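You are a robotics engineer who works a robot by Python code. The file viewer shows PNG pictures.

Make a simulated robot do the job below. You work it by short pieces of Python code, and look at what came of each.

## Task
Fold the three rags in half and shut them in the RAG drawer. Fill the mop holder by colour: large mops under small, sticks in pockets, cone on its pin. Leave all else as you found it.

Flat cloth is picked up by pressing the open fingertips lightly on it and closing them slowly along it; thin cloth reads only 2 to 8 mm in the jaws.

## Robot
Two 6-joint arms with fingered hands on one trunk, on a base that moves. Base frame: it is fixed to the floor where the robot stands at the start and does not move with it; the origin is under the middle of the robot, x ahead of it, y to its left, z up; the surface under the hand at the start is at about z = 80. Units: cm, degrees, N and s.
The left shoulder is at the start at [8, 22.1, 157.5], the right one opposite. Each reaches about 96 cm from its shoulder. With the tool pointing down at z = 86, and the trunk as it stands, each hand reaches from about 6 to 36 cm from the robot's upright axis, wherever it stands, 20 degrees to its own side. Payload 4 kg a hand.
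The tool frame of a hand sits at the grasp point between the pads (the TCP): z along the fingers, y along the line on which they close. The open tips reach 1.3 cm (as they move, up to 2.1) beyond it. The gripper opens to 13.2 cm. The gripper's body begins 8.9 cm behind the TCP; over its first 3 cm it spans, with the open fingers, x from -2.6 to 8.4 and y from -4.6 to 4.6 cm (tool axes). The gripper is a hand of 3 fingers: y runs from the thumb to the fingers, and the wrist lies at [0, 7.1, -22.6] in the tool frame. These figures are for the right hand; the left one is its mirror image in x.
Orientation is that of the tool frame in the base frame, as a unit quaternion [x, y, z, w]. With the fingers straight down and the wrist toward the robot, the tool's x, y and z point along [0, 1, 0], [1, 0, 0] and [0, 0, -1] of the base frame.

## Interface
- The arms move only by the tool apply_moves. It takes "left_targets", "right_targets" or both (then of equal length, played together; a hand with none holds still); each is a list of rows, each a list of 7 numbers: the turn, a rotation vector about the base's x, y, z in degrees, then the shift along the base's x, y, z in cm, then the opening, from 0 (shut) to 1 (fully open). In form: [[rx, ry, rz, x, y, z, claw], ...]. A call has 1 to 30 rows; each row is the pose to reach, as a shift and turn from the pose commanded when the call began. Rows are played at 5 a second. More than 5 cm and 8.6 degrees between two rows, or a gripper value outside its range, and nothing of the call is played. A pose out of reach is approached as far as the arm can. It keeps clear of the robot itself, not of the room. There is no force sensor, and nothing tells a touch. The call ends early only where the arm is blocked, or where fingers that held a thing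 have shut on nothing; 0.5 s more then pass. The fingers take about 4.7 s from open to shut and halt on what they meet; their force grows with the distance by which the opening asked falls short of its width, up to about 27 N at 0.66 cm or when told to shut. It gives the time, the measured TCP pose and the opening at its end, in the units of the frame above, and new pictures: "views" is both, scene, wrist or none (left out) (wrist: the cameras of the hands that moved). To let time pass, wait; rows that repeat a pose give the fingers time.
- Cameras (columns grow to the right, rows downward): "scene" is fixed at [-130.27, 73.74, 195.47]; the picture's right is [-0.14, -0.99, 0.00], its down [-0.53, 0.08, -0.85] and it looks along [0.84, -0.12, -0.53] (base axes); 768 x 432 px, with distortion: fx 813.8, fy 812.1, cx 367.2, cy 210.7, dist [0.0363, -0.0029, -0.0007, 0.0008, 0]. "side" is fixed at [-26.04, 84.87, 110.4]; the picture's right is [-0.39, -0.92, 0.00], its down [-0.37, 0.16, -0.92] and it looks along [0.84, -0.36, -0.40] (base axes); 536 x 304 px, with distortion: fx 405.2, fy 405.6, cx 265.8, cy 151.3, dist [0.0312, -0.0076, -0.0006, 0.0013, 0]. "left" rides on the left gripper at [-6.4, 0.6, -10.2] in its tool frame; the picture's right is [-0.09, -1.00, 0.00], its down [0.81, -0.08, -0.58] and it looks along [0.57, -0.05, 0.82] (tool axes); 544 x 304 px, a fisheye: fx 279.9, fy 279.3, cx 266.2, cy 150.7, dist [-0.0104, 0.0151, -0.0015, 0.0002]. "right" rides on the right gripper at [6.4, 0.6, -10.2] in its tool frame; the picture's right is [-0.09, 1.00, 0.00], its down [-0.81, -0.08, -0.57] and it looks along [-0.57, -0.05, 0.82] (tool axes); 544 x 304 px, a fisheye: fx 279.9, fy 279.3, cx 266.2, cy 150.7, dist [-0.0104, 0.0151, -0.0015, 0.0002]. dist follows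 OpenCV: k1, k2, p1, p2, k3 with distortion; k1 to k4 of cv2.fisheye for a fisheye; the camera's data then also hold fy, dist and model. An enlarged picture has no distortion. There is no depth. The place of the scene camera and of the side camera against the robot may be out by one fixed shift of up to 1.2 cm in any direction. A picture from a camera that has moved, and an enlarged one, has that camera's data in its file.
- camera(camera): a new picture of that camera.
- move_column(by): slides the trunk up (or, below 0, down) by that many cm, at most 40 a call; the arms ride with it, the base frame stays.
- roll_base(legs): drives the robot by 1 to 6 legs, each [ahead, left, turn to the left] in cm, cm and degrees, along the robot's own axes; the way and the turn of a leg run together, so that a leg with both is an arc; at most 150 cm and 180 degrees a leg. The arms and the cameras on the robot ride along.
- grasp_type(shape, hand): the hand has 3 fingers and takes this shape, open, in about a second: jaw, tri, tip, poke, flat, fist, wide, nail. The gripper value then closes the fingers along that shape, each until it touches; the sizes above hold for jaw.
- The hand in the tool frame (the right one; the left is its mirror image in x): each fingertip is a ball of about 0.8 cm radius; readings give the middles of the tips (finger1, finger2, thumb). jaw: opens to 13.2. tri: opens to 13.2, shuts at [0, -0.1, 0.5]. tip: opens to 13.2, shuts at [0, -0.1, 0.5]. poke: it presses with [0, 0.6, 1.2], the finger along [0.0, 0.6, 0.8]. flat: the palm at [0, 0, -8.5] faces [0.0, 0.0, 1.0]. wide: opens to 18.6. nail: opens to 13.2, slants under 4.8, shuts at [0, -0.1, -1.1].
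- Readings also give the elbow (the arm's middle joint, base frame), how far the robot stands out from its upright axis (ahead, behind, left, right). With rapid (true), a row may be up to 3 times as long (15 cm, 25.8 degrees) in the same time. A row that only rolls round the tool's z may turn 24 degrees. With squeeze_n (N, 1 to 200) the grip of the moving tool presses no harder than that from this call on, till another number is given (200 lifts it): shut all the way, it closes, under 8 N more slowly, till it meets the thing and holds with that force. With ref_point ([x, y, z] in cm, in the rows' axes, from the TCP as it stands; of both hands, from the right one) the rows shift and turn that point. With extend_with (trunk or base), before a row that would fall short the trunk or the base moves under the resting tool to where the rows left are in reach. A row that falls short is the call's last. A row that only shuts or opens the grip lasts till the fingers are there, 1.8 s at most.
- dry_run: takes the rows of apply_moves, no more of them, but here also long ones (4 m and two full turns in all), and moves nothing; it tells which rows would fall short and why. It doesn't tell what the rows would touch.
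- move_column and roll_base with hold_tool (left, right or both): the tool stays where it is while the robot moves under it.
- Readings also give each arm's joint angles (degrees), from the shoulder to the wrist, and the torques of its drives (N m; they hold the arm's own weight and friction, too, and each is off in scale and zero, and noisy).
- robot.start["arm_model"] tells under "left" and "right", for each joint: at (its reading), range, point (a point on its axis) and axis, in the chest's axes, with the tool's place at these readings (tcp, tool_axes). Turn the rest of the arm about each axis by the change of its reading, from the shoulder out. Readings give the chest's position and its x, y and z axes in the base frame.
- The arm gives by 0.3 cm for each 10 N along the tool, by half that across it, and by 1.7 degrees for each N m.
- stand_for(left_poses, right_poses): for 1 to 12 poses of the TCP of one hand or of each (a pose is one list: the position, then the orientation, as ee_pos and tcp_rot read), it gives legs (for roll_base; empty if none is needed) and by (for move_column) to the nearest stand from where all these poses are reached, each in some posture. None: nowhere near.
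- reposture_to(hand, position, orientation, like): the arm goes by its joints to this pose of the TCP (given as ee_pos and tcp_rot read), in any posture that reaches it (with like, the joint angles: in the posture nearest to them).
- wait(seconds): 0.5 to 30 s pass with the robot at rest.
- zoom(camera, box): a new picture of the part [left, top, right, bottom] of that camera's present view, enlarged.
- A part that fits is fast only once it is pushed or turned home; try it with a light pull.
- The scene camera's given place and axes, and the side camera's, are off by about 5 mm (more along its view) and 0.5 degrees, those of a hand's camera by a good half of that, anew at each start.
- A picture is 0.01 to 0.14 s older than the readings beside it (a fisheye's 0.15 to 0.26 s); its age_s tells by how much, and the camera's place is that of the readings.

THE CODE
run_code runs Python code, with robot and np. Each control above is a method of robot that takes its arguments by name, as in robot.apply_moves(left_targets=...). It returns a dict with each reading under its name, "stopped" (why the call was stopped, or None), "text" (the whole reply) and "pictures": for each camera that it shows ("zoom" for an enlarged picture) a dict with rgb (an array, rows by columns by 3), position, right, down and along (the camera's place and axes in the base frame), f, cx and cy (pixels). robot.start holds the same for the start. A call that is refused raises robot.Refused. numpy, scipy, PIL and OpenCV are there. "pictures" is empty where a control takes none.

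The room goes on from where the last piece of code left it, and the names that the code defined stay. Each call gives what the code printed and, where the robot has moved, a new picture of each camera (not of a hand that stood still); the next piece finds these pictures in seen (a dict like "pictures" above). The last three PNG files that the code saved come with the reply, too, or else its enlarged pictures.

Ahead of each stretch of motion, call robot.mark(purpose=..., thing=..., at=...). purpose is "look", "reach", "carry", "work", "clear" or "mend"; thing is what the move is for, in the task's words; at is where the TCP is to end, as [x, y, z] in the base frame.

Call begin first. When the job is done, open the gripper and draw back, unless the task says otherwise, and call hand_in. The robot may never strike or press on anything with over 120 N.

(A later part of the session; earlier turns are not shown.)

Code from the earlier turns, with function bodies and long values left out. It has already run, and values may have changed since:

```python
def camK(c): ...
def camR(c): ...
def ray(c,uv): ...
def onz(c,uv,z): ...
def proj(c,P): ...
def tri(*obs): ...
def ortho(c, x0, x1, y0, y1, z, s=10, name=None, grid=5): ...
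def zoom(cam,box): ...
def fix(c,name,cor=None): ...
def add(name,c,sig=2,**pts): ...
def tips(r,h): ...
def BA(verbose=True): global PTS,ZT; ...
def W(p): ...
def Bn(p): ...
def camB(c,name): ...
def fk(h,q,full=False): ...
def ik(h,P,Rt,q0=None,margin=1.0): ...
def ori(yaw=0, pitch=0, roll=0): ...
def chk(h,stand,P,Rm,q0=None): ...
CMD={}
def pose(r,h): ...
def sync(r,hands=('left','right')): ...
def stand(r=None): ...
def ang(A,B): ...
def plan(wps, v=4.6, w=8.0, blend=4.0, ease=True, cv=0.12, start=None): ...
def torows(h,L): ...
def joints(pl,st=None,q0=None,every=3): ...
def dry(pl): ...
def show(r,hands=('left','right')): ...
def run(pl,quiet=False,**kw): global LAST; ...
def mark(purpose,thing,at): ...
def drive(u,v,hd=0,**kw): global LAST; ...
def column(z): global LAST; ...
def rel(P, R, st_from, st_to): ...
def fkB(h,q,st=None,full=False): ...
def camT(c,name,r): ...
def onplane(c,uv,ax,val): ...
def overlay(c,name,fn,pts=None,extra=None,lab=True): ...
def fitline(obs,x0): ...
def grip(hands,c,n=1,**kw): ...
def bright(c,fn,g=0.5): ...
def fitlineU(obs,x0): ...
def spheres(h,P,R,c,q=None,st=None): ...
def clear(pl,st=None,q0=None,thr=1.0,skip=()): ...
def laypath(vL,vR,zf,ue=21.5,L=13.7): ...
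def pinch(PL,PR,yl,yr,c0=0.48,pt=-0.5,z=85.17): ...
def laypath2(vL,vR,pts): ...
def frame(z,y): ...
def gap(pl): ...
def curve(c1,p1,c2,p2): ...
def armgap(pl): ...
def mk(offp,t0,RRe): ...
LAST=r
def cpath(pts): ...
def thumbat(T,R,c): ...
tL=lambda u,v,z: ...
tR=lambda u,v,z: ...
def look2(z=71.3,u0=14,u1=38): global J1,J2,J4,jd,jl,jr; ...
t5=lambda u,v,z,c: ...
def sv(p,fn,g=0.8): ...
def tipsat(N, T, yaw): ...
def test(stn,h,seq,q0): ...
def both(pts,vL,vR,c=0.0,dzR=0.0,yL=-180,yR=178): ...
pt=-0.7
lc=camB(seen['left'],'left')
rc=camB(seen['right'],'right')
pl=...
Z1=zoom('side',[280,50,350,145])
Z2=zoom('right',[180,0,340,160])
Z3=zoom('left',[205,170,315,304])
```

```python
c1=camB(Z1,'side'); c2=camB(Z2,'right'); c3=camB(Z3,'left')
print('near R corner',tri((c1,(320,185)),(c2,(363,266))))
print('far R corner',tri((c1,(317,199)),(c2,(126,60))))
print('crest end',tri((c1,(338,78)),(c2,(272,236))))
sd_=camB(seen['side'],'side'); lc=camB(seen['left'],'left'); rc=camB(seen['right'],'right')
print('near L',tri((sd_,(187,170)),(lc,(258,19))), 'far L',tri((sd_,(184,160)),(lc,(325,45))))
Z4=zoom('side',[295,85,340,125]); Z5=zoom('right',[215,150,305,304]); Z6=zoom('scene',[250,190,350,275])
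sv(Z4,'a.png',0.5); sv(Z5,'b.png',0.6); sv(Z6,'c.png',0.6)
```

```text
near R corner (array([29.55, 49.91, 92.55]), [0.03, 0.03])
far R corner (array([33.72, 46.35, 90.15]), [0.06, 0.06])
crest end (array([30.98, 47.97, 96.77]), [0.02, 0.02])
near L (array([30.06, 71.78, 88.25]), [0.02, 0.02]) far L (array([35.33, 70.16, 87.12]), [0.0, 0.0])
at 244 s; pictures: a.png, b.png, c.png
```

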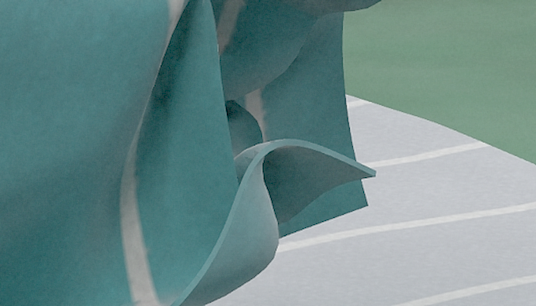

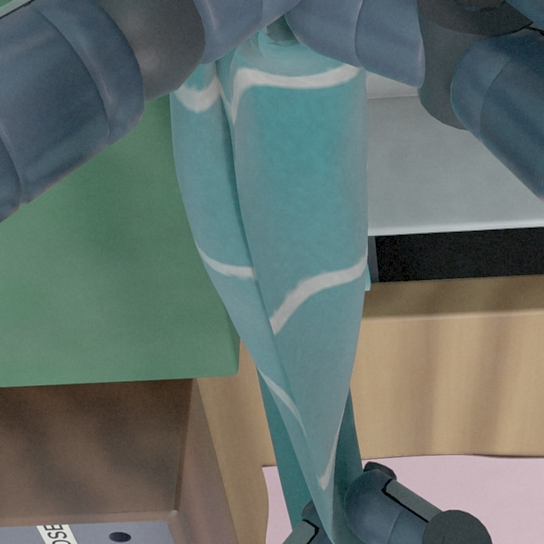

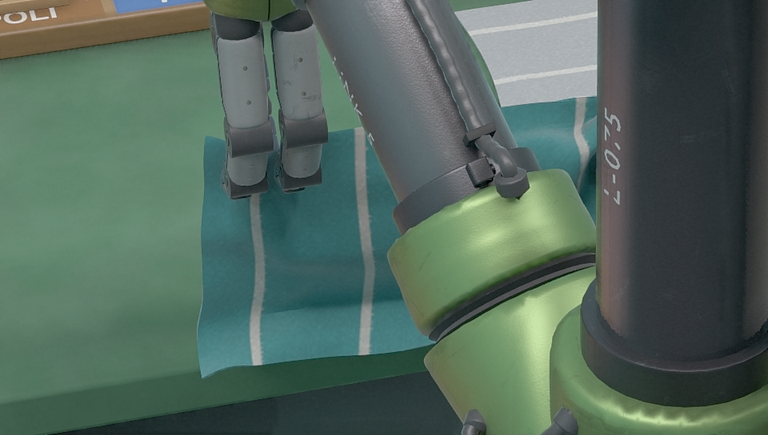

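```python
mark('mend','teal rag',[40,76.9,90.3])
def both2(pts,yL=-180,yR=180,c=0.0):
    # pts: u,vL,zL,zR,pitch,speed
    return {'left':[(np.array([u_,v_,zl]),ori(yL,p_),c,s_) for u_,v_,zl,zr,p_,s_ in pts],'right':[(np.array([u_,v_-17.45,zr]),ori(yR,p_),c,s_) for u_,v_,zl,zr,p_,s_ in pts]}
pl=plan(both2([(43,76.0,98.3,98,3,3.2),(53,76.9,96.5,95.5,8,3.0),(51,76.9,91.8,90.2,8,2.0),(46,76.9,90.3,89.0,8,2.0),(40,76.9,90.3,89.0,8,2.0)]),blend=3.0)
clear(pl,thr=1.0); joints(pl)
r=run(pl)
Z1=zoom('right',[100,0,340,200]); Z2=zoom('side',[90,80,290,190]); sv(Z1,'a.png',0.7); sv(Z2,'b.png',0.7)
```

```text
left near: {}
right near: {}
left 18 rows maxerr 0.00 maxstep 5 min [ 19.  -4.  96.  12. -91. 153.] max [ 28.  19. 134.  22. -67. 166.] end [ 28.   1. 112.  22. -70. 153.]
right 18 rows maxerr 0.00 maxstep 7 min [ -53.   19.   52.  -39.  -95. -139.] max [ -44.   44.  105.  -31.  -61. -124.] end [ -53.   28.   73.  -39.  -72. -124.]
left P [40.07 76.84 90.27] dP [ 0.07 -0.06 -0.03] dang 0.2 w 0.85 q [27.7, 0.4, 0.0, 113.2, 21.5, -70.4, 153.2] tq [1.47, 9.76, 0.82, 5.85, 0.26, 0.56, -0.02]
right P [40.01 59.42 89.  ] dP [ 0.01 -0.03 -0.  ] dang 0.2 w 0.99 q [-53.3, 27.0, 0.0, 74.6, -38.6, -72.3, -124.5] tq [-0.46, 18.48, -0.16, 7.58, -0.56, 0.14, -0.03]
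t 247.6 stand [-11.29  37.51 139.    -0.3 ] stopped None
at 248 s; pictures: scene, right, left, side, a.png, b.png
```

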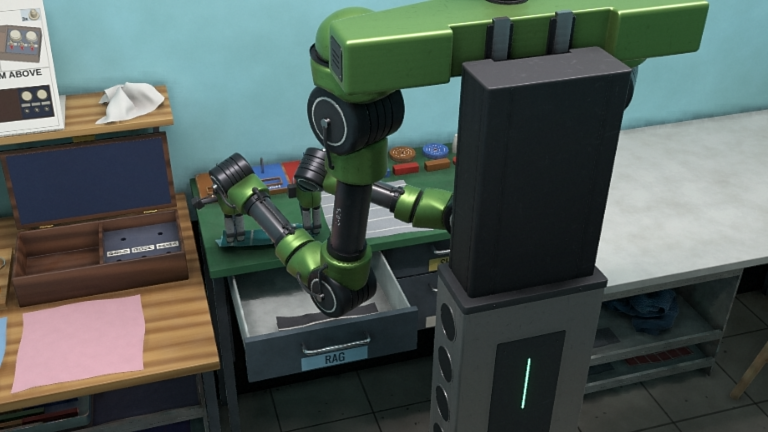

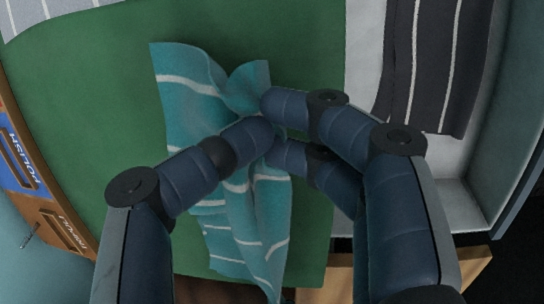

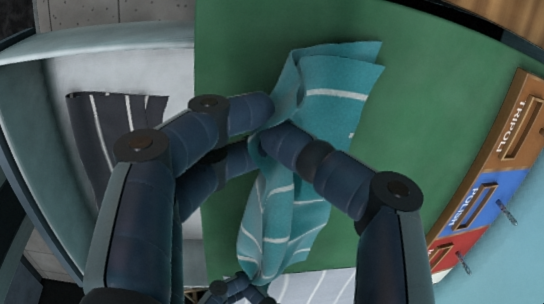

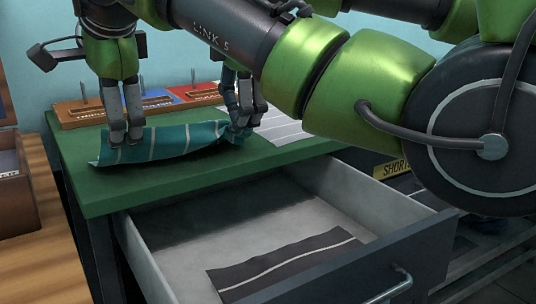

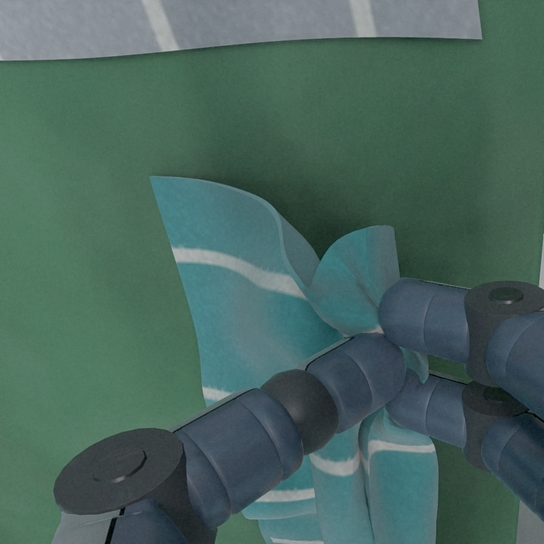

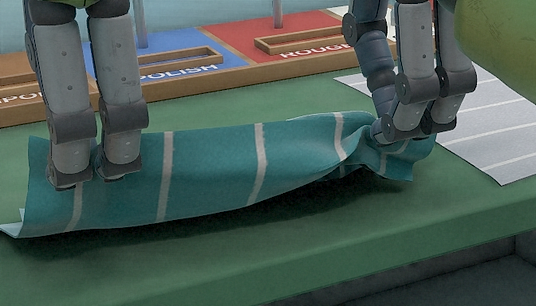

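```python
mark('carry','teal rag',[29.5,68.3,96])
pl=plan(both2([(35,76.9,91.5,90.3,6,2.0),(31,76,95.5,94.8,3,2.4),(29.3,68.4,96.0,95.3,0,2.4)]),blend=3.0)
clear(pl,thr=1.0)
r=run(pl)
Z1=zoom('right',[160,0,340,160]); Z2=zoom('side',[170,60,380,215]); sv(Z1,'a.png',0.7); sv(Z2,'b.png',0.6)
```

```text
left near: {}
right near: {}
left P [29.32 68.38 95.99] dP [ 0.02 -0.02 -0.01] dang 0.2 w 0.74 q [19.1, -10.9, 0.0, 137.1, 12.0, -87.7, 164.8] tq [0.89, 5.1, 0.55, 4.99, 0.18, 0.57, 0.04]
right P [29.27 50.9  95.3 ] dP [-0.03 -0.05 -0.  ] dang 0.0 w 0.99 q [-54.7, 13.0, 0.0, 108.4, -31.7, -94.5, -135.8] tq [0.33, 13.66, -0.12, 7.02, -0.34, 0.19, -0.07]
t 250.1 stand [-11.29  37.52 139.    -0.3 ] stopped None
at 250 s; pictures: scene, right, left, side, a.png, b.png
```

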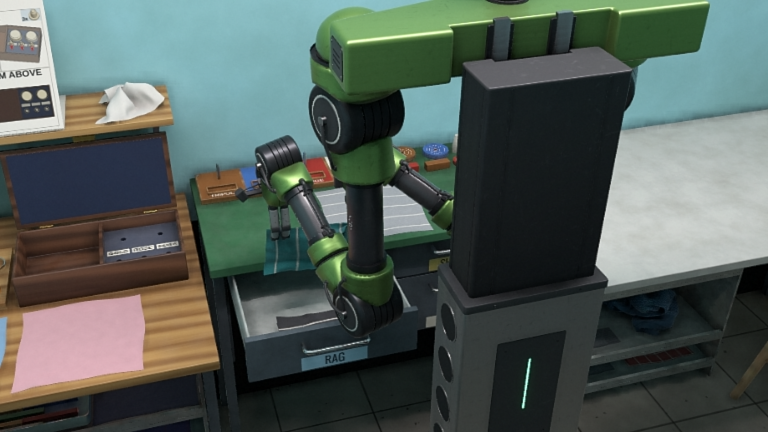

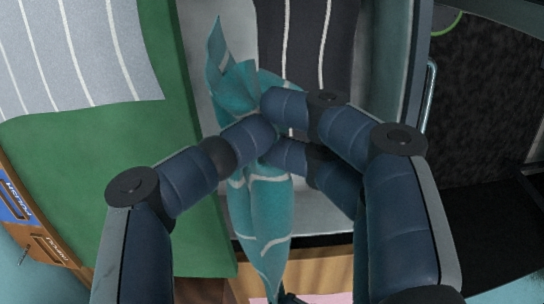

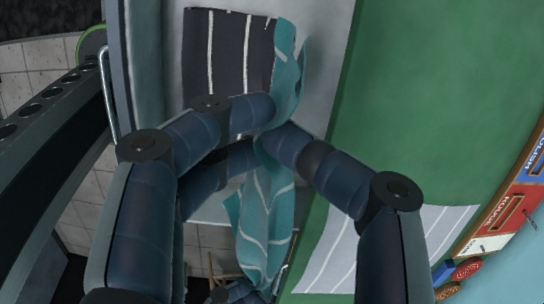

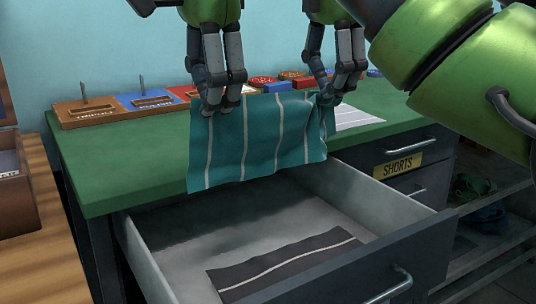

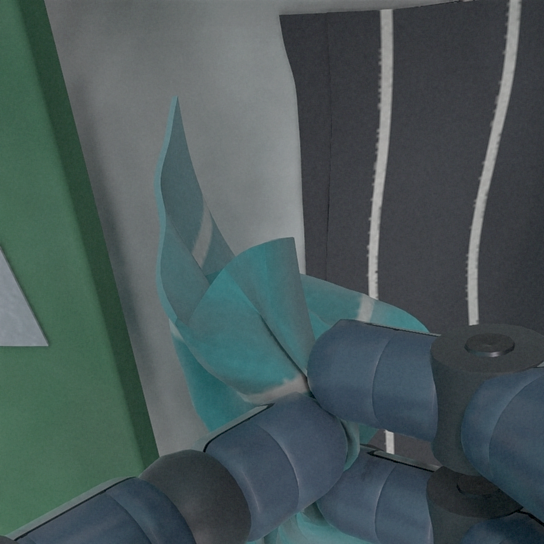

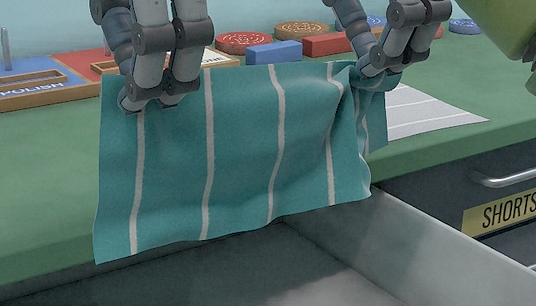

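```python
Z1=zoom('side',[295,85,355,170]); sv(Z1,'a.png',0.45)
Z3=zoom('left',[205,170,315,304]); sv(Z3,'b.png',0.6)
sd_=camB(seen['side'],'side'); lc=camB(seen['left'],'left'); rc=camB(seen['right'],'right')
print('near L',tri((sd_,(188,194)),(lc,(279,17))))
print('far R',tri((sd_,(336,135)),(rc,(218,14))))
```

```text
near L (array([29.89, 71.98, 85.08]), [0.02, 0.02])
far R (array([31.87, 46.57, 86.93]), [0.12, 0.12])
at 251 s; pictures: a.png, b.png
```

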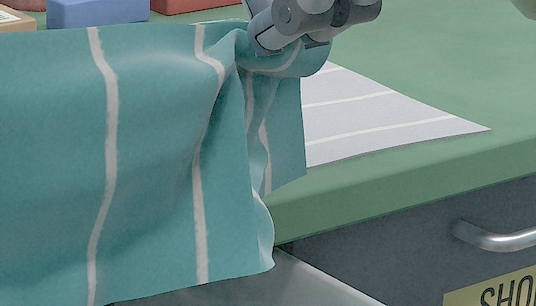

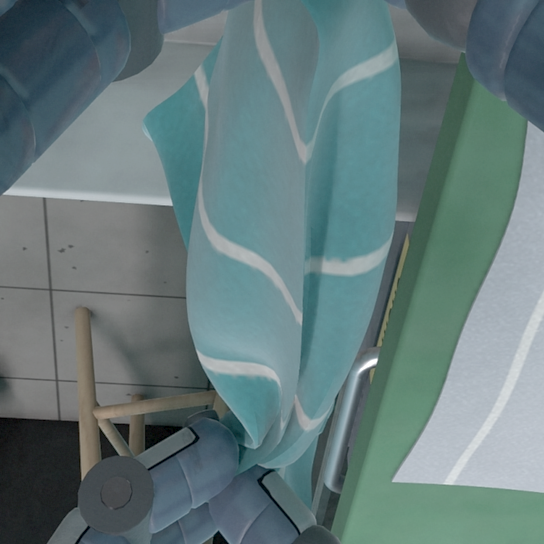

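```python
Z2=zoom('right',[225,45,325,125]); sv(Z2,'a.png',0.6)
Z4=zoom('side',[308,110,342,168]); sv(Z4,'b.png',0.45)
Z5=zoom('scene',[320,200,390,280]); sv(Z5,'c.png',0.6)
c1=camB(Z1,'side'); c3=camB(Z3,'left')
print('bend',tri((c1,(274,266)),(c3,(145,125))),'stripe2',tri((c1,(203,282)),(c3,(197,68))))
```

```text
bend (array([26.2 , 53.23, 86.45]), [0.21, 0.21]) stripe2 (array([27.64, 55.35, 85.9 ]), [0.03, 0.03])
at 251 s; pictures: a.png, b.png, c.png
```

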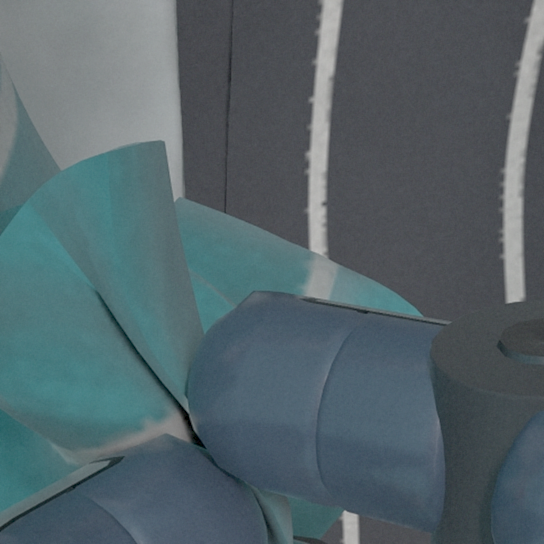

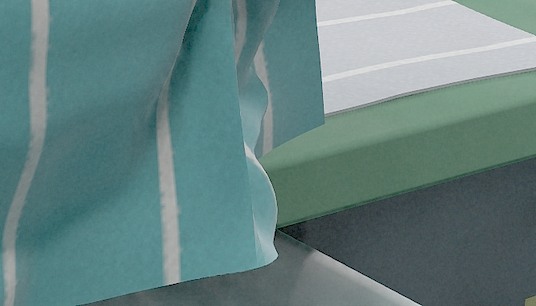

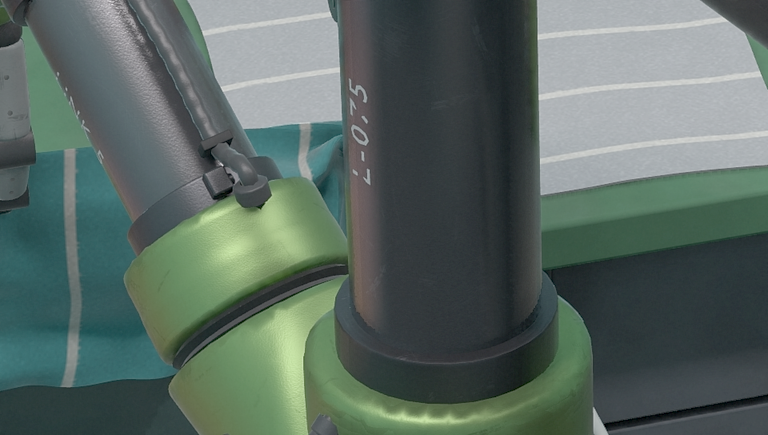

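```python
mark('carry','teal rag',[21.8,68.3,73.8])
pl=plan(both2([(29.8,68.3,88.0,86.6,6,2.6),(31.8,68.3,83.0,81.3,13,1.8),(29.8,68.3,80.2,78.9,13,1.6),(26,68.3,76.3,75.7,9,1.6),(21.6,68.3,73.9,73.8,2,1.4)]),blend=2.0)
clear(pl,thr=1.5); joints(pl)
r=run(pl)
look2()
```

```text
left near: {}
right near: {}
left 18 rows maxerr 0.00 maxstep 6 min [ 20. -28. 111.  13. -84. 141.] max [ 28. -12. 135.  28. -43. 164.] end [ 28. -28. 111.  25. -47. 141.]
right 18 rows maxerr 0.00 maxstep 4 min [ -65.    2.   84.  -48.  -92. -134.] max [ -55.   12.  106.  -32.  -67. -108.] end [ -65.    2.   84.  -40.  -71. -108.]
left P [30.43 68.26 81.1 ] dP [ 8.83 -0.04  7.2 ] dang 10.8 w 0.71 q [21.9, -23.3, 0.0, 117.1, 24.5, -45.8, 148.7] tq [0.54, 2.81, 0.78, 6.52, -0.01, 0.66, -0.02]
right P [29.35 50.81 78.58] dP [ 7.75 -0.04  4.78] dang 10.5 w 0.99 q [-59.9, 4.1, 0.0, 87.6, -47.9, -67.5, -110.7] tq [0.21, 10.44, -0.04, 7.53, -0.53, 0.01, -0.09]
t 253.7 stand [-11.29  37.51 139.    -0.3 ] stopped None
at 254 s; pictures: scene, right, left, side, a.png, b.png, c.png
```

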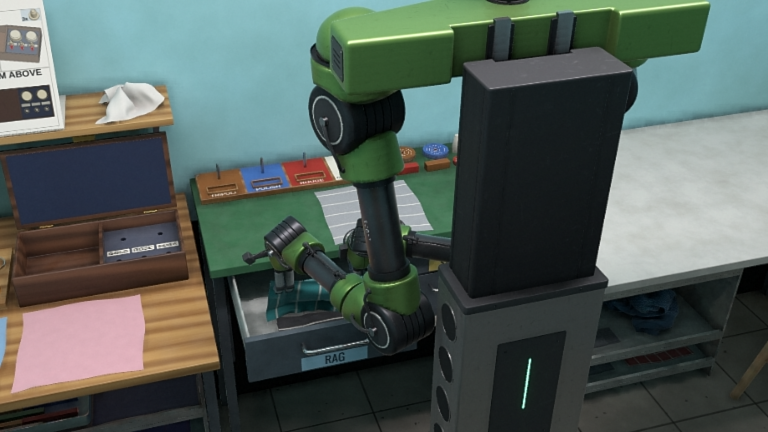

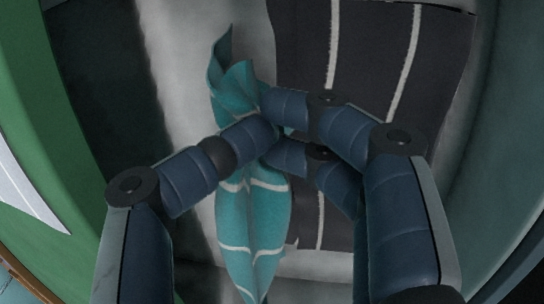

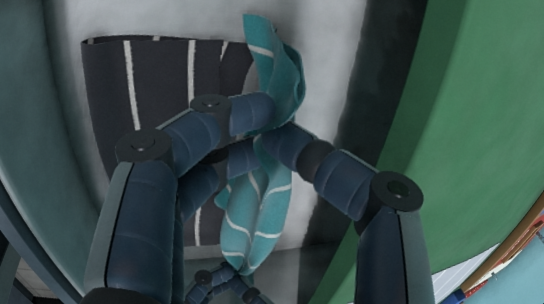

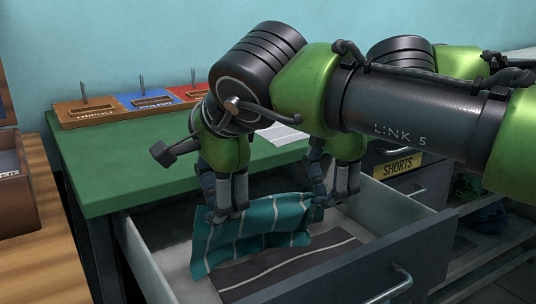

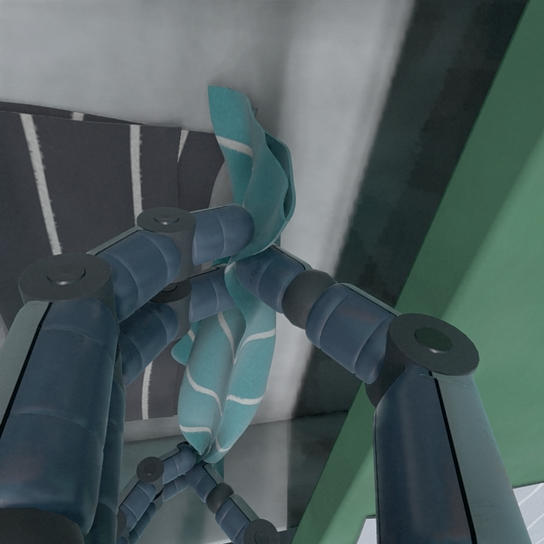

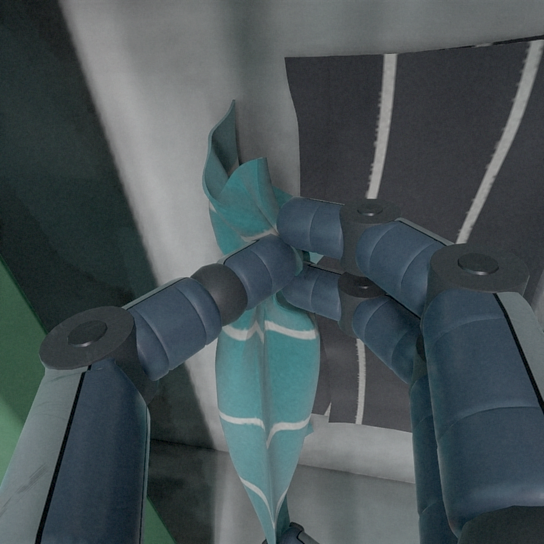

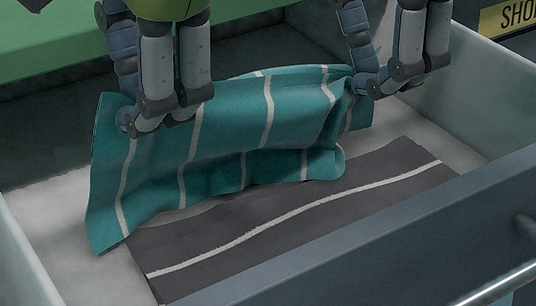

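```python
print(LAST['text'][:1500])
sync()
print({h:np.round(CMD[h][0],2) for h in CMD})
pl=plan(both2([(29.3,68.3,79.9,78.5,12,1.6),(26,68.3,76.3,75.7,9,1.6),(21.6,68.3,73.9,73.8,2,1.4)]),blend=2.0)
dry(pl)
```

```text
clock: 253.7
left_ee_pos: [19.25, 72.21, 81.1]
left_tcp_rot: [0.756, -0.645, 0.073, -0.084]
left_width: 0.71
left_shape: jaw
left_fingertips: [[-1.24, 0.55, 0.32], [1.18, 0.73, 0.24], [0.0, -0.59, 0.02]]
left_joint angles: [21.9, -23.3, 0.0, 117.1, 24.5, -45.8, 148.7]
left_joint torques: [0.54, 2.81, 0.78, 6.52, -0.01, 0.66, -0.02]
left_elbow: [-22.1, 52.6, 103.1]
left hand out of reach, approached as far as the arm can: row 10 (row 10: the arm would meet the robot's body; short by 1.7 cm and 0.0 degrees)
right_ee_pos: [20.94, 54.81, 78.58]
right_tcp_rot: [0.756, -0.646, 0.07, -0.083]
right_width: 0.99
right_shape: jaw
right_fingertips: [[1.13, 0.71, 0.18], [-1.2, 0.62, 0.21], [-0.02, -0.34, -0.07]]
right_joint angles: [-59.9, 4.1, 0.0, 87.6, -47.9, -67.5, -110.7]
right_joint torques: [0.21, 10.44, -0.04, 7.53, -0.53, 0.01, -0.09]
right_elbow: [-3.2, 20.9, 101.9]
left joints allow a turn about the tool's z of: [100.0, 0.0]
right joints allow a turn about the tool's z of: [80.0, -40.0]
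trunk travel left (down, up): [-64.3, 19.7]
robot x, y, heading: [-17.08, 35.25, 8.8]
stands out: [46.0, 29.0, 40.0, 32.0]
chest position: [-16.74, 35.52, 139.0]
chest axes: [[0.9879, 0.1553, -0.0011], [-0.1553, 0.9879, -0.0008], [0.0009, 0.001, 1.0]]
Traceback (most recent call last):
  File "code157", line 2, in <module>
    sync()
    ~~~~^^
TypeError: sync() missing 1 required positional argument: 'r'
at 254 s; pictures: none, as the robot has not moved
```

```python
sync(LAST)
print({h:(np.round(CMD[h][0],2),CMD[h][2]) for h in CMD})
qL0=np.array(LAST['left_joint angles']); qR0=np.array(LAST['right_joint angles'])
for stn in ([-20.5,32,139,0],[-19,30,139,0],[-19,28,137,0]):
    print(stn)
    for h,v0,v1,y,yg,q0 in (('left',68.3,49.8,-180,172,qL0),('right',50.85,30.7,180,180,qR0)):
        seq=[((30,v0,80),ori(y,13)),((21.6,v0,73.8),ori(y,2)),((20.6,v0,74),ori(y,-4)),((30,v0,92),ori(y,0)),((50.9,v1,85.2),ori(yg,0)),((50.9,v1,98),ori(yg,0)),((31,v0,98),ori(y,0)),((32,v0,82),ori(y,13))]
        for o in test(stn,h,seq,q0): print('  ',h,o)
```

```text
{'left': (array([30.43, 68.26, 81.1 ]), 0.0), 'right': (array([29.35, 50.81, 78.58]), 0.0)}
[-20.5, 32, 139, 0]
   left ([25, -7, 0, 102, 27, -48, 145], np.float64(0.0))
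   left ([28, -12, 0, 99, 24, -51, 143], np.float64(0.0))
   left ([27, -11, 0, 99, 19, -57, 147], np.float64(0.0))
   left ([22, 4, 0, 114, 14, -80, 161], np.float64(0.0))
   left ([-2, 30, 0, 65, 6, -55, 171], np.float64(1.15))
   left ([-2, 33, 0, 81, 6, -74, 171], np.float64(2.08))
   left ([21, 9, 0, 119, 14, -90, 163], np.float64(0.0))
   left ([24, -4, 0, 102, 25, -50, 149], np.float64(0.0))
   right ([-53, 21, 0, 67, -48, -60, -113], np.float64(0.0))
   right ([-57, 18, 0, 64, -39, -63, -110], np.float64(0.0))
   right ([-56, 19, 0, 64, -32, -65, -115], np.float64(0.0))
   right ([-49, 27, 0, 81, -29, -81, -133], np.float64(0.0))
   right ([-20, 37, 0, 53, -16, -53, -154], np.float64(0.0))
   right ([-20, 39, 0, 71, -13, -72, -160], np.float64(0.0))
   right ([-48, 31, 0, 86, -29, -88, -138], np.float64(0.0))
   right ([-52, 23, 0, 68, -46, -61, -116], np.float64(0.0))
[-19, 30, 139, 0]
   left ([29, -8, 0, 102, 31, -50, 140], np.float64(0.0))
   left ([33, -13, 0, 100, 27, -53, 137], np.float64(0.0))
   left ([32, -11, 0, 100, 21, -59, 142], np.float64(0.0))
   left ([26, 3, 0, 115, 16, -81, 157], np.float64(0.0))
   left ([-1, 27, 0, 70, 6, -57, 171], np.float64(0.42))
   left ([-1, 31, 0, 85, 6, -76, 171], np.float64(1.32))
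   left ([25, 8, 0, 120, 16, -91, 161], np.float64(0.0))
   left ([28, -5, 0, 103, 28, -52, 144], np.float64(0.0))
   right ([-56, 22, 0, 65, -49, -62, -110], np.float64(0.0))
   right ([-60, 20, 0, 61, -40, -64, -107], np.float64(0.0))
   right ([-59, 21, 0, 62, -33, -66, -112], np.float64(0.0))
   right ([-52, 28, 0, 80, -31, -82, -131], np.float64(0.0))
   right ([-23, 36, 0, 55, -18, -55, -152], np.float64(0.0))
   right ([-23, 38, 0, 73, -15, -74, -158], np.float64(0.0))
   right ([-51, 32, 0, 84, -30, -88, -136], np.float64(0.0))
   right ([-54, 24, 0, 66, -47, -62, -113], np.float64(0.0))
[-19, 28, 137, 0]
   left ([32, -6, 0, 104, 32, -54, 140], np.float64(0.0))
   left ([36, -11, 0, 102, 28, -58, 136], np.float64(0.0))
   left ([35, -10, 0, 102, 22, -63, 140], np.float64(0.0))
   left ([28, 5, 0, 116, 18, -85, 156], np.float64(0.0))
   left ([1, 27, 0, 73, 6, -61, 170], np.float64(0.0))
   left ([1, 32, 0, 87, 7, -79, 171], np.float64(0.61))
   left ([28, 11, 0, 120, 17, -94, 160], np.float64(0.0))
   left ([30, -3, 0, 105, 29, -56, 143], np.float64(0.0))
   right ([-57, 25, 0, 64, -48, -64, -111], np.float64(0.0))
   right ([-61, 22, 0, 61, -40, -66, -108], np.float64(0.0))
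   right ([-60, 23, 0, 61, -33, -68, -112], np.float64(0.0))
   right ([-53, 31, 0, 78, -31, -83, -131], np.float64(0.0))
   right ([-24, 37, 0, 56, -18, -57, -151], np.float64(0.0))
   right ([-24, 40, 0, 72, -16, -76, -157], np.float64(0.0))
   right ([-52, 35, 0, 82, -30, -90, -135], np.float64(0.0))
   right ([-55, 27, 0, 65, -47, -64, -114], np.float64(0.0))
at 254 s; pictures: none, as the robot has not moved
```

```python
mark('carry','teal rag',[21.6,68.3,73.9])
r=drive(-19.5,29.0,hold_tool='both')
print({h:(np.round(CMD[h][0],2),CMD[h][2]) for h in CMD})
pl=plan(both2([(29.3,68.3,79.9,78.4,12,1.6),(26,68.3,76.3,75.7,9,1.6),(21.6,68.3,73.9,73.8,2,1.4)]),blend=2.0)
clear(pl,thr=1.5); dry(pl)
```

```text
left P [30.52 68.12 81.01] dP [0. 0. 0.] dang 0.0 w 0.71 q [29.6, -6.1, 0.0, 102.9, 30.0, -51.9, 141.5] tq [1.18, 8.36, 1.1, 6.12, 0.33, 0.73, -0.05]
right P [29.37 50.73 78.56] dP [0. 0. 0.] dang 0.0 w 0.99 q [-56.7, 23.6, 0.0, 61.0, -49.6, -60.4, -107.1] tq [-0.48, 16.5, -0.03, 7.35, -0.6, -0.11, -0.06]
t 257.2 stand [-19.26  29.13 139.     0.4 ] stopped None
{'left': (array([30.52, 68.12, 81.01]), 0.0), 'right': (array([29.37, 50.73, 78.56]), 0.0)}
left near: {}
right near: {}
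every row is in reach
left fingertips at the last pose, as now bent (base frame): [[9.8, 72.0, 73.6], [10.0, 69.6, 73.6], [11.1, 71.0, 74.0]]
right fingertips at the last pose, as now bent (base frame): [[12.8, 52.3, 73.6], [12.5, 54.7, 73.6], [13.7, 53.7, 74.0]]
at 257 s; pictures: scene, side
```

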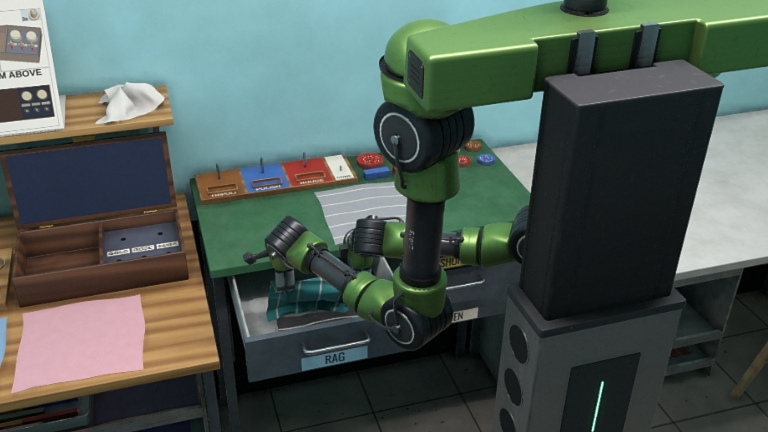

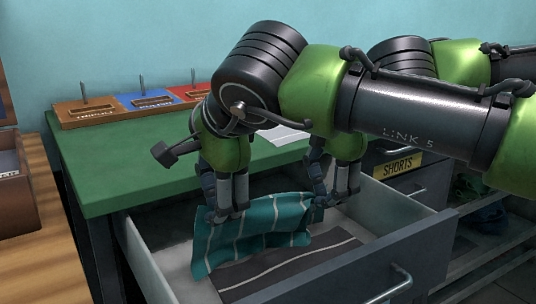

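```python
r=run(pl)
look2()
```

```text
left P [21.54 68.32 73.9 ] dP [-0.06  0.02 -0.  ] dang 0.2 w 0.71 q [34.4, -11.7, 0.0, 99.4, 27.5, -54.2, 135.9] tq [0.49, 6.7, 0.53, 5.49, 0.16, 0.43, 0.04]
right P [21.55 50.82 73.83] dP [-0.05 -0.03  0.03] dang 0.1 w 0.99 q [-60.5, 21.4, 0.0, 59.4, -40.7, -63.6, -106.4] tq [-0.09, 17.07, -0.08, 7.02, -0.43, 0.04, -0.04]
t 259.7 stand [-19.25  29.14 139.     0.4 ] stopped None
at 260 s; pictures: scene, right, left, side, a.png, b.png, c.png
```

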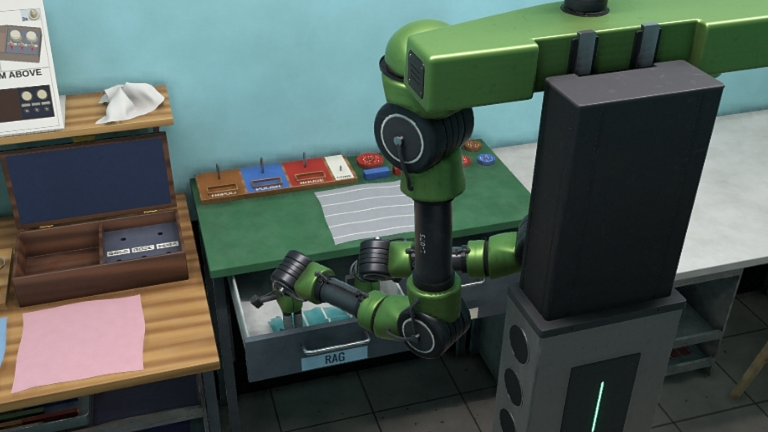

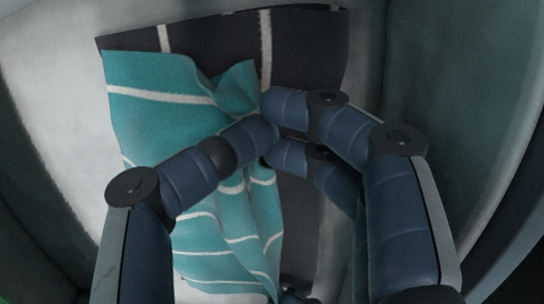

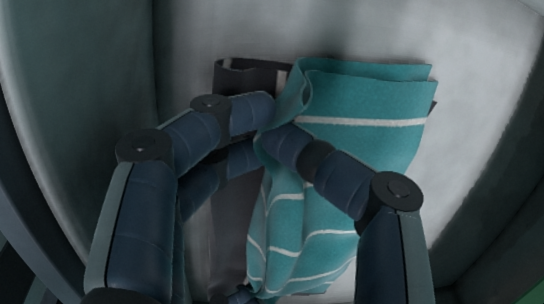

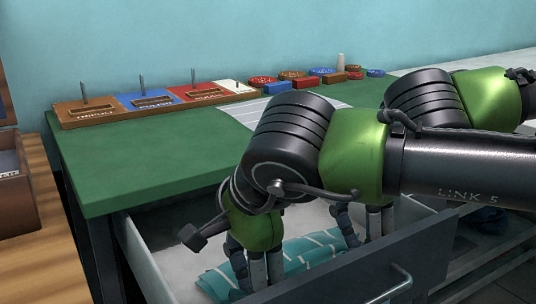

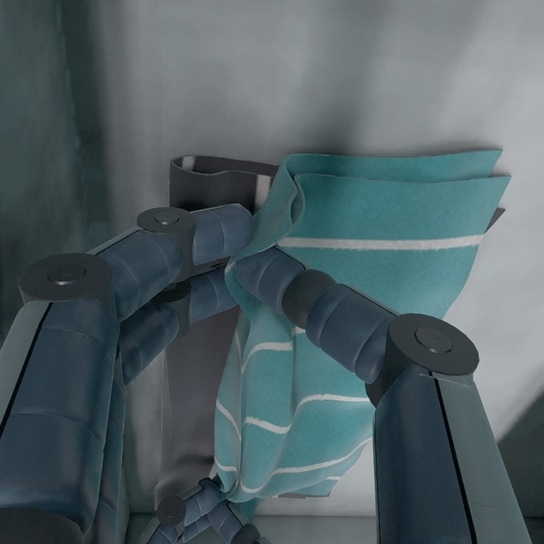

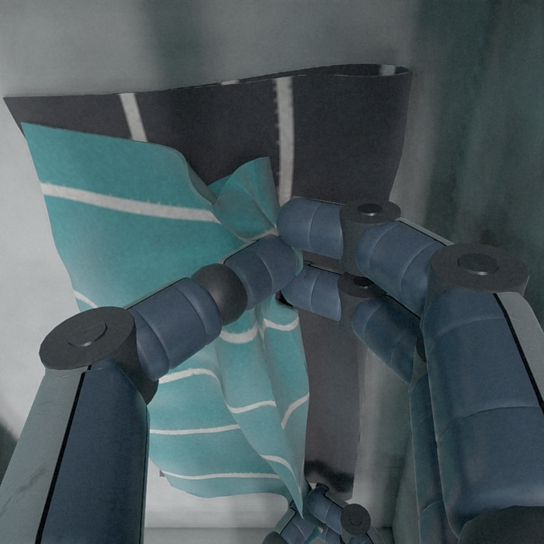

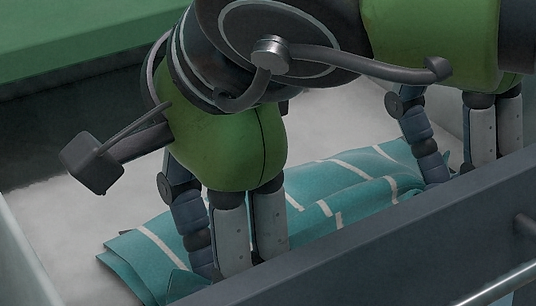

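```python
mark('clear','teal rag',[21.5,68.3,79])
pl=plan(both2([(20.7,68.3,74.2,74.1,-3,0.25)],c=0.25),cv=0.06)
clear(pl,thr=1.5)
r=run(pl)
look2()
```

```text
left near: {('k2', 'dfront'): (0.4, 5), ('k1', 'dfront'): (1.3, 5)}
right near: {('k2', 'dfront'): (0.4, 5), ('k1', 'dfront'): (1.3, 5)}
left P [20.76 68.28 74.21] dP [ 0.06 -0.02  0.01] dang 0.3 w 3.33 q [33.2, -10.6, 0.0, 99.8, 22.6, -58.8, 140.2] tq [0.69, 5.95, 0.7, 5.05, -0.09, -0.02, 0.12]
right P [20.72 50.86 74.17] dP [0.02 0.01 0.07] dang 0.3 w 3.29 q [-59.4, 21.7, 0.0, 60.4, -34.9, -65.3, -110.3] tq [-0.17, 16.61, -0.07, 7.02, -0.4, 0.17, 0.01]
t 262.2 stand [-19.25  29.14 139.     0.4 ] stopped None
at 262 s; pictures: scene, right, left, side, a.png, b.png, c.png
```

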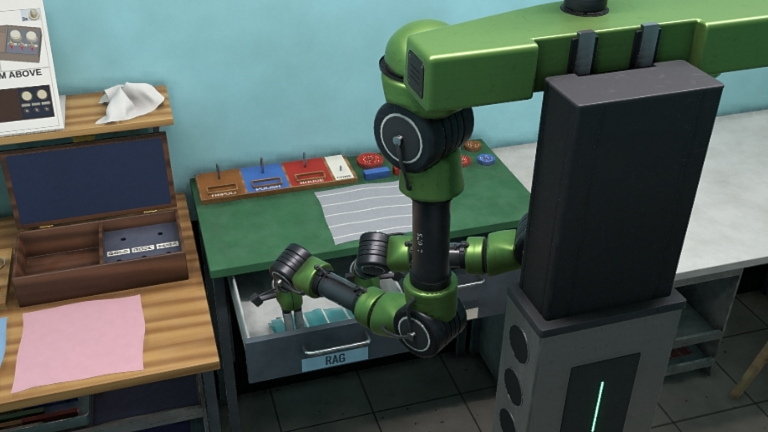

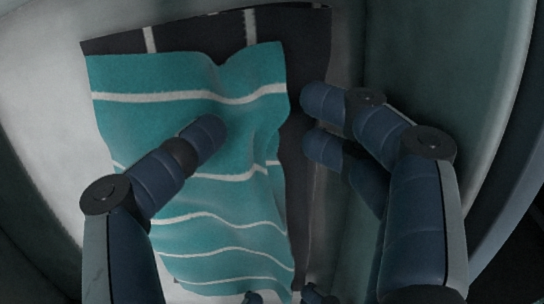

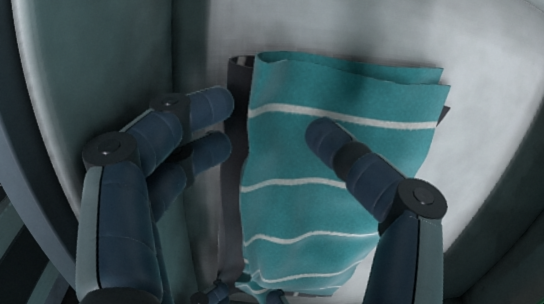

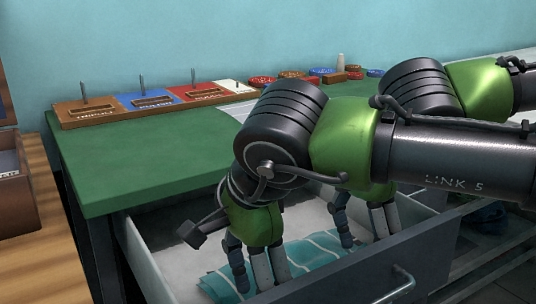

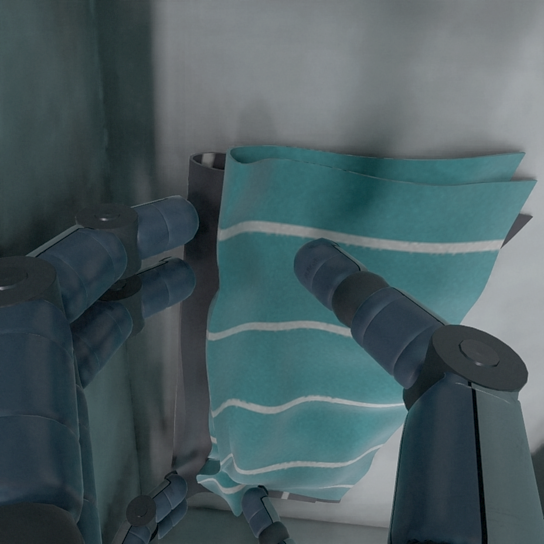

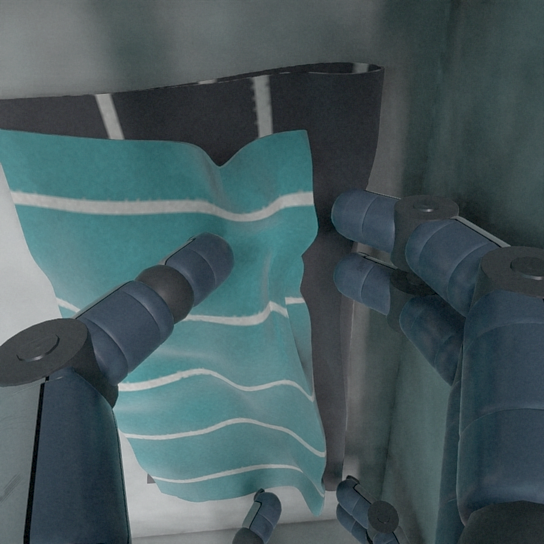

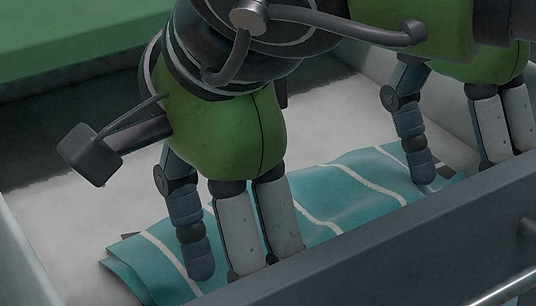

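```python
Z1=zoom('right',[70,20,300,200]); sv(Z1,'a.png',0.55)
Z2=zoom('side',[280,220,370,270]); sv(Z2,'b.png',0.6)
Z3=zoom('left',[235,235,385,304]); sv(Z3,'c.png',0.6)
lc=camB(seen['left'],'left'); rc=camB(seen['right'],'right')
for nm,uv in [('low L',(443,68)),('up L',(451,85)),('fold L',(256,53))]: print(nm,np.round(onz(lc,uv,70.9),2),np.round(onz(lc,uv,72.5),2))
for nm,uv in [('up R',(85,56)),('fold R',(283,41))]: print(nm,np.round(onz(rc,uv,71.1),2),np.round(onz(rc,uv,72.5),2))
```

```text
low L [30.03 71.95 70.9 ] [28.93 72.27 72.5 ]
up L [30.98 71.1  70.9 ] [29.77 71.52 72.5 ]
fold L [19.76 70.95 70.9 ] [19.86 71.39 72.5 ]
up R [29.67 46.66 71.1 ] [28.7  46.45 72.5 ]
fold R [19.45 47.7  71.1 ] [19.57 47.38 72.5 ]
at 262 s; pictures: a.png, b.png, c.png
```

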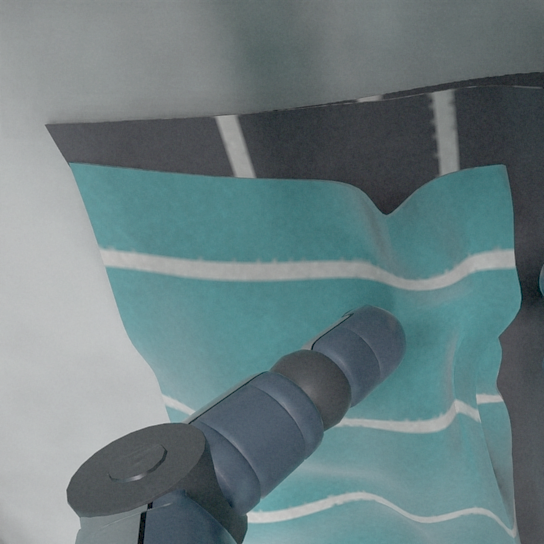

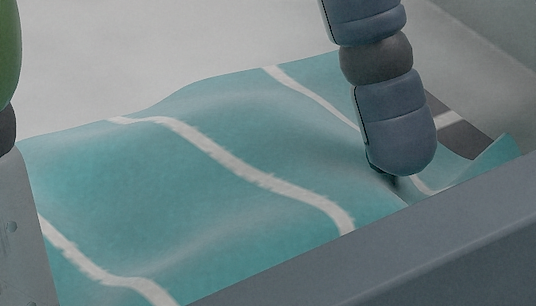

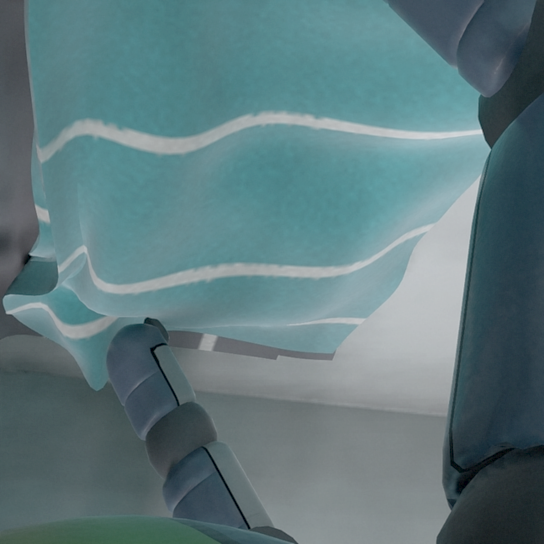

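```python
c1=camB(Z1,'right'); c2=camB(Z2,'side'); c3=camB(Z3,'left')
print(tri((c3,(432,228)),(c2,(109,121)),(c1,(165,398))))
curve(c3,[(432,228),(400,241),(360,265),(300,272),(230,271),(170,284),(110,289),(90,268),(83,249)],c2,[(109,121),(135,119),(165,121),(200,143),(250,172),(300,196),(335,212),(350,233)])
print()
curve(c3,[(480,132),(400,133),(330,124),(270,119),(220,135),(180,146),(130,138),(90,126),(45,152)],c1,[(250,518),(300,512),(345,498),(385,505),(430,520),(470,514),(495,516),(515,535)])
print(tri((c3,(362,321)),(c2,(264,67)),(c1,(102,258))))
Z4=zoom('right',[85,95,165,190]); sv(Z4,'a.png',0.5)
```

```text
(array([30.83, 53.82, 70.73]), [0.06, 0.06, 0.05])
(432, 228) [31.46 52.51 69.92] 0.02 [135. 119.]
(400, 241) [30.47 52.38 70.37] 0.0 [161. 121.]
(360, 265) [28.47 54.13 72.27] 0.0 [158. 121.]
(300, 272) [26.86 54.18 72.66] 0.01 [196. 140.]
(230, 271) [25.16 53.72 72.54] 0.0 [253. 173.]
(170, 284) [23.56 54.09 73.25] 0.01 [285. 189.]
(110, 289) [22.1  53.77 73.35] 0.01 [336. 213.]
(90, 268) [21.62 53.73 72.95] 0.11 [350. 233.]
(83, 249) [21.49 53.87 72.79] 0.34 [350. 233.]

(480, 132) [29.86 59.03 71.52] 0.25 [250. 518.]
(400, 133) [28.29 58.7  71.65] 0.02 [282. 514.]
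(330, 124) [26.75 58.56 71.5 ] 0.02 [324. 505.]
(270, 119) [25.31 58.57 71.53] 0.0 [364. 501.]
(220, 135) [24.11 58.5  72.07] 0.0 [396. 509.]
(180, 146) [23.17 58.56 72.52] 0.01 [422. 517.]
(130, 138) [22.02 58.67 72.53] 0.01 [456. 516.]
(90, 126) [21.12 58.83 72.44] 0.0 [482. 515.]
(45, 152) [20.2  58.82 73.22] 0.0 [510. 531.]
(array([30.18, 49.01, 71.01]), [0.04, 0.04, 0.02])
at 262 s; pictures: a.png
```

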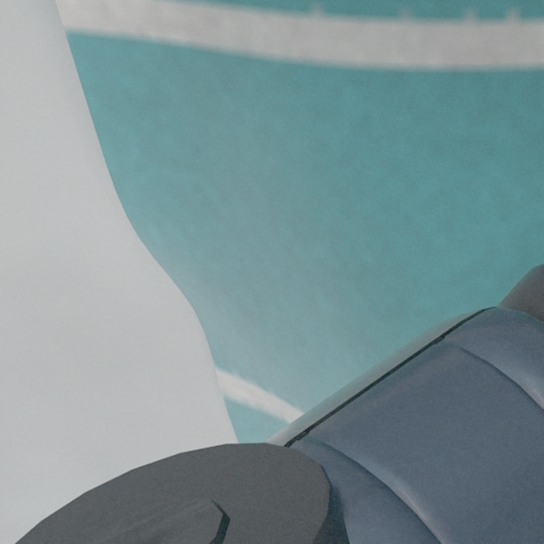

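```python
c0=0.39; pt=-0.9
mark('reach','grey rag',[50.9,49.7,85.1])
pl=plan({'left':[(np.array([22.5,68.0,82.0]),ori(-180,0),0.25,3.0),(np.array([29.0,63.0,91.0]),ori(178,2),0.3,4.0),(np.array([44.0,53.0,90.5]),ori(171,0),c0,4.0),(np.array([50.9,49.7,86.3]),ori(170.5,pt),c0,2.2)],
         'right':[(np.array([22.5,50.7,82.0]),ori(180,0),0.25,3.0),(np.array([29.0,45.0,91.0]),ori(179,2),0.3,4.0),(np.array([43.5,34.0,90.5]),ori(178,0),c0,4.0),(np.array([50.35,30.8,86.3]),ori(178,pt),c0,2.2)]},blend=4.0)
st=stand(); clear(pl,thr=1.5); joints(pl); armgap(pl); dry(pl)
```

```text
left near: {('k2', 'dfront'): (0.7, 0), ('tip', 'top'): (1.0, 15)}
right near: {('k2', 'dfront'): (0.7, 0), ('tip', 'top'): (1.0, 15)}
left 16 rows maxerr 0.00 maxstep 6 min [ -1. -10.  69.   7. -76. 142.] max [ 32.  29. 118.  22. -59. 170.] end [ -1.  29.  69.   7. -59. 170.]
right 16 rows maxerr 0.00 maxstep 6 min [ -59.   19.   56.  -35.  -81. -149.] max [ -23.   36.   89.  -19.  -58. -112.] end [ -23.   36.   56.  -19.  -58. -149.]
every row is in reach
left fingertips at the last pose, as now bent (base frame): [[39.9, 58.4, 85.9], [39.9, 56.0, 85.9], [45.0, 57.1, 85.9]]
right fingertips at the last pose, as now bent (base frame): [[42.5, 36.9, 85.9], [42.2, 39.2, 85.8], [47.3, 38.7, 85.9]]
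at 262 s; pictures: scene, side
```

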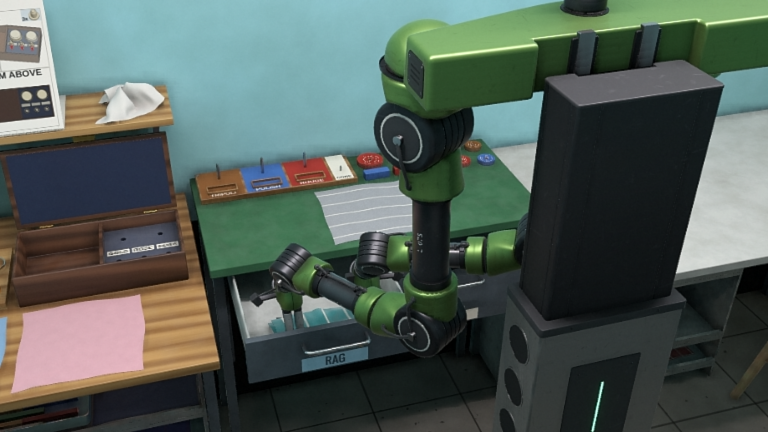

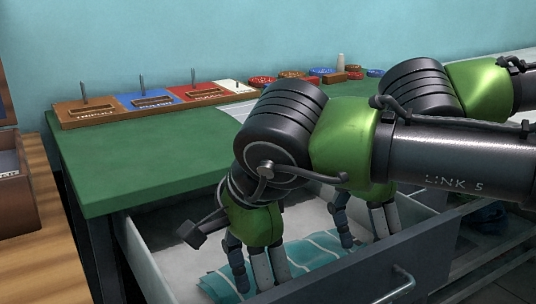

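```python
r=run(pl)
for h in ('left','right'): print(h,[np.round(Bn(t),2) for t in tips(LAST,h)])
Z3=zoom('side',[185,215,385,304]); sv(Z3,'c.png',0.7)
```

```text
left P [50.86 49.64 86.32] dP [-0.04 -0.06  0.02] dang 0.2 w 5.08 q [-0.5, 27.7, 0.0, 71.4, 6.6, -60.4, 169.8] tq [-0.09, 19.97, 0.69, 5.51, -0.01, 0.39, 0.12]
right P [50.33 30.78 86.34] dP [-0.02 -0.02  0.04] dang 0.2 w 5.08 q [-23.8, 35.9, 0.0, 57.6, -18.9, -58.4, -149.4] tq [-0.21, 20.85, -0.1, 7.89, -0.26, 0.47, 0.03]
t 265.9 stand [-19.25  29.14 139.     0.4 ] stopped None
left [array([47.74, 51.3 , 85.9 ]), array([47.33, 49.03, 85.87]), array([54.28, 49.07, 85.9 ])]
right [array([46.86, 29.66, 85.92]), array([46.91, 32.12, 85.88]), array([53.76, 30.63, 85.91])]
at 266 s; pictures: scene, right, left, side, c.png
```

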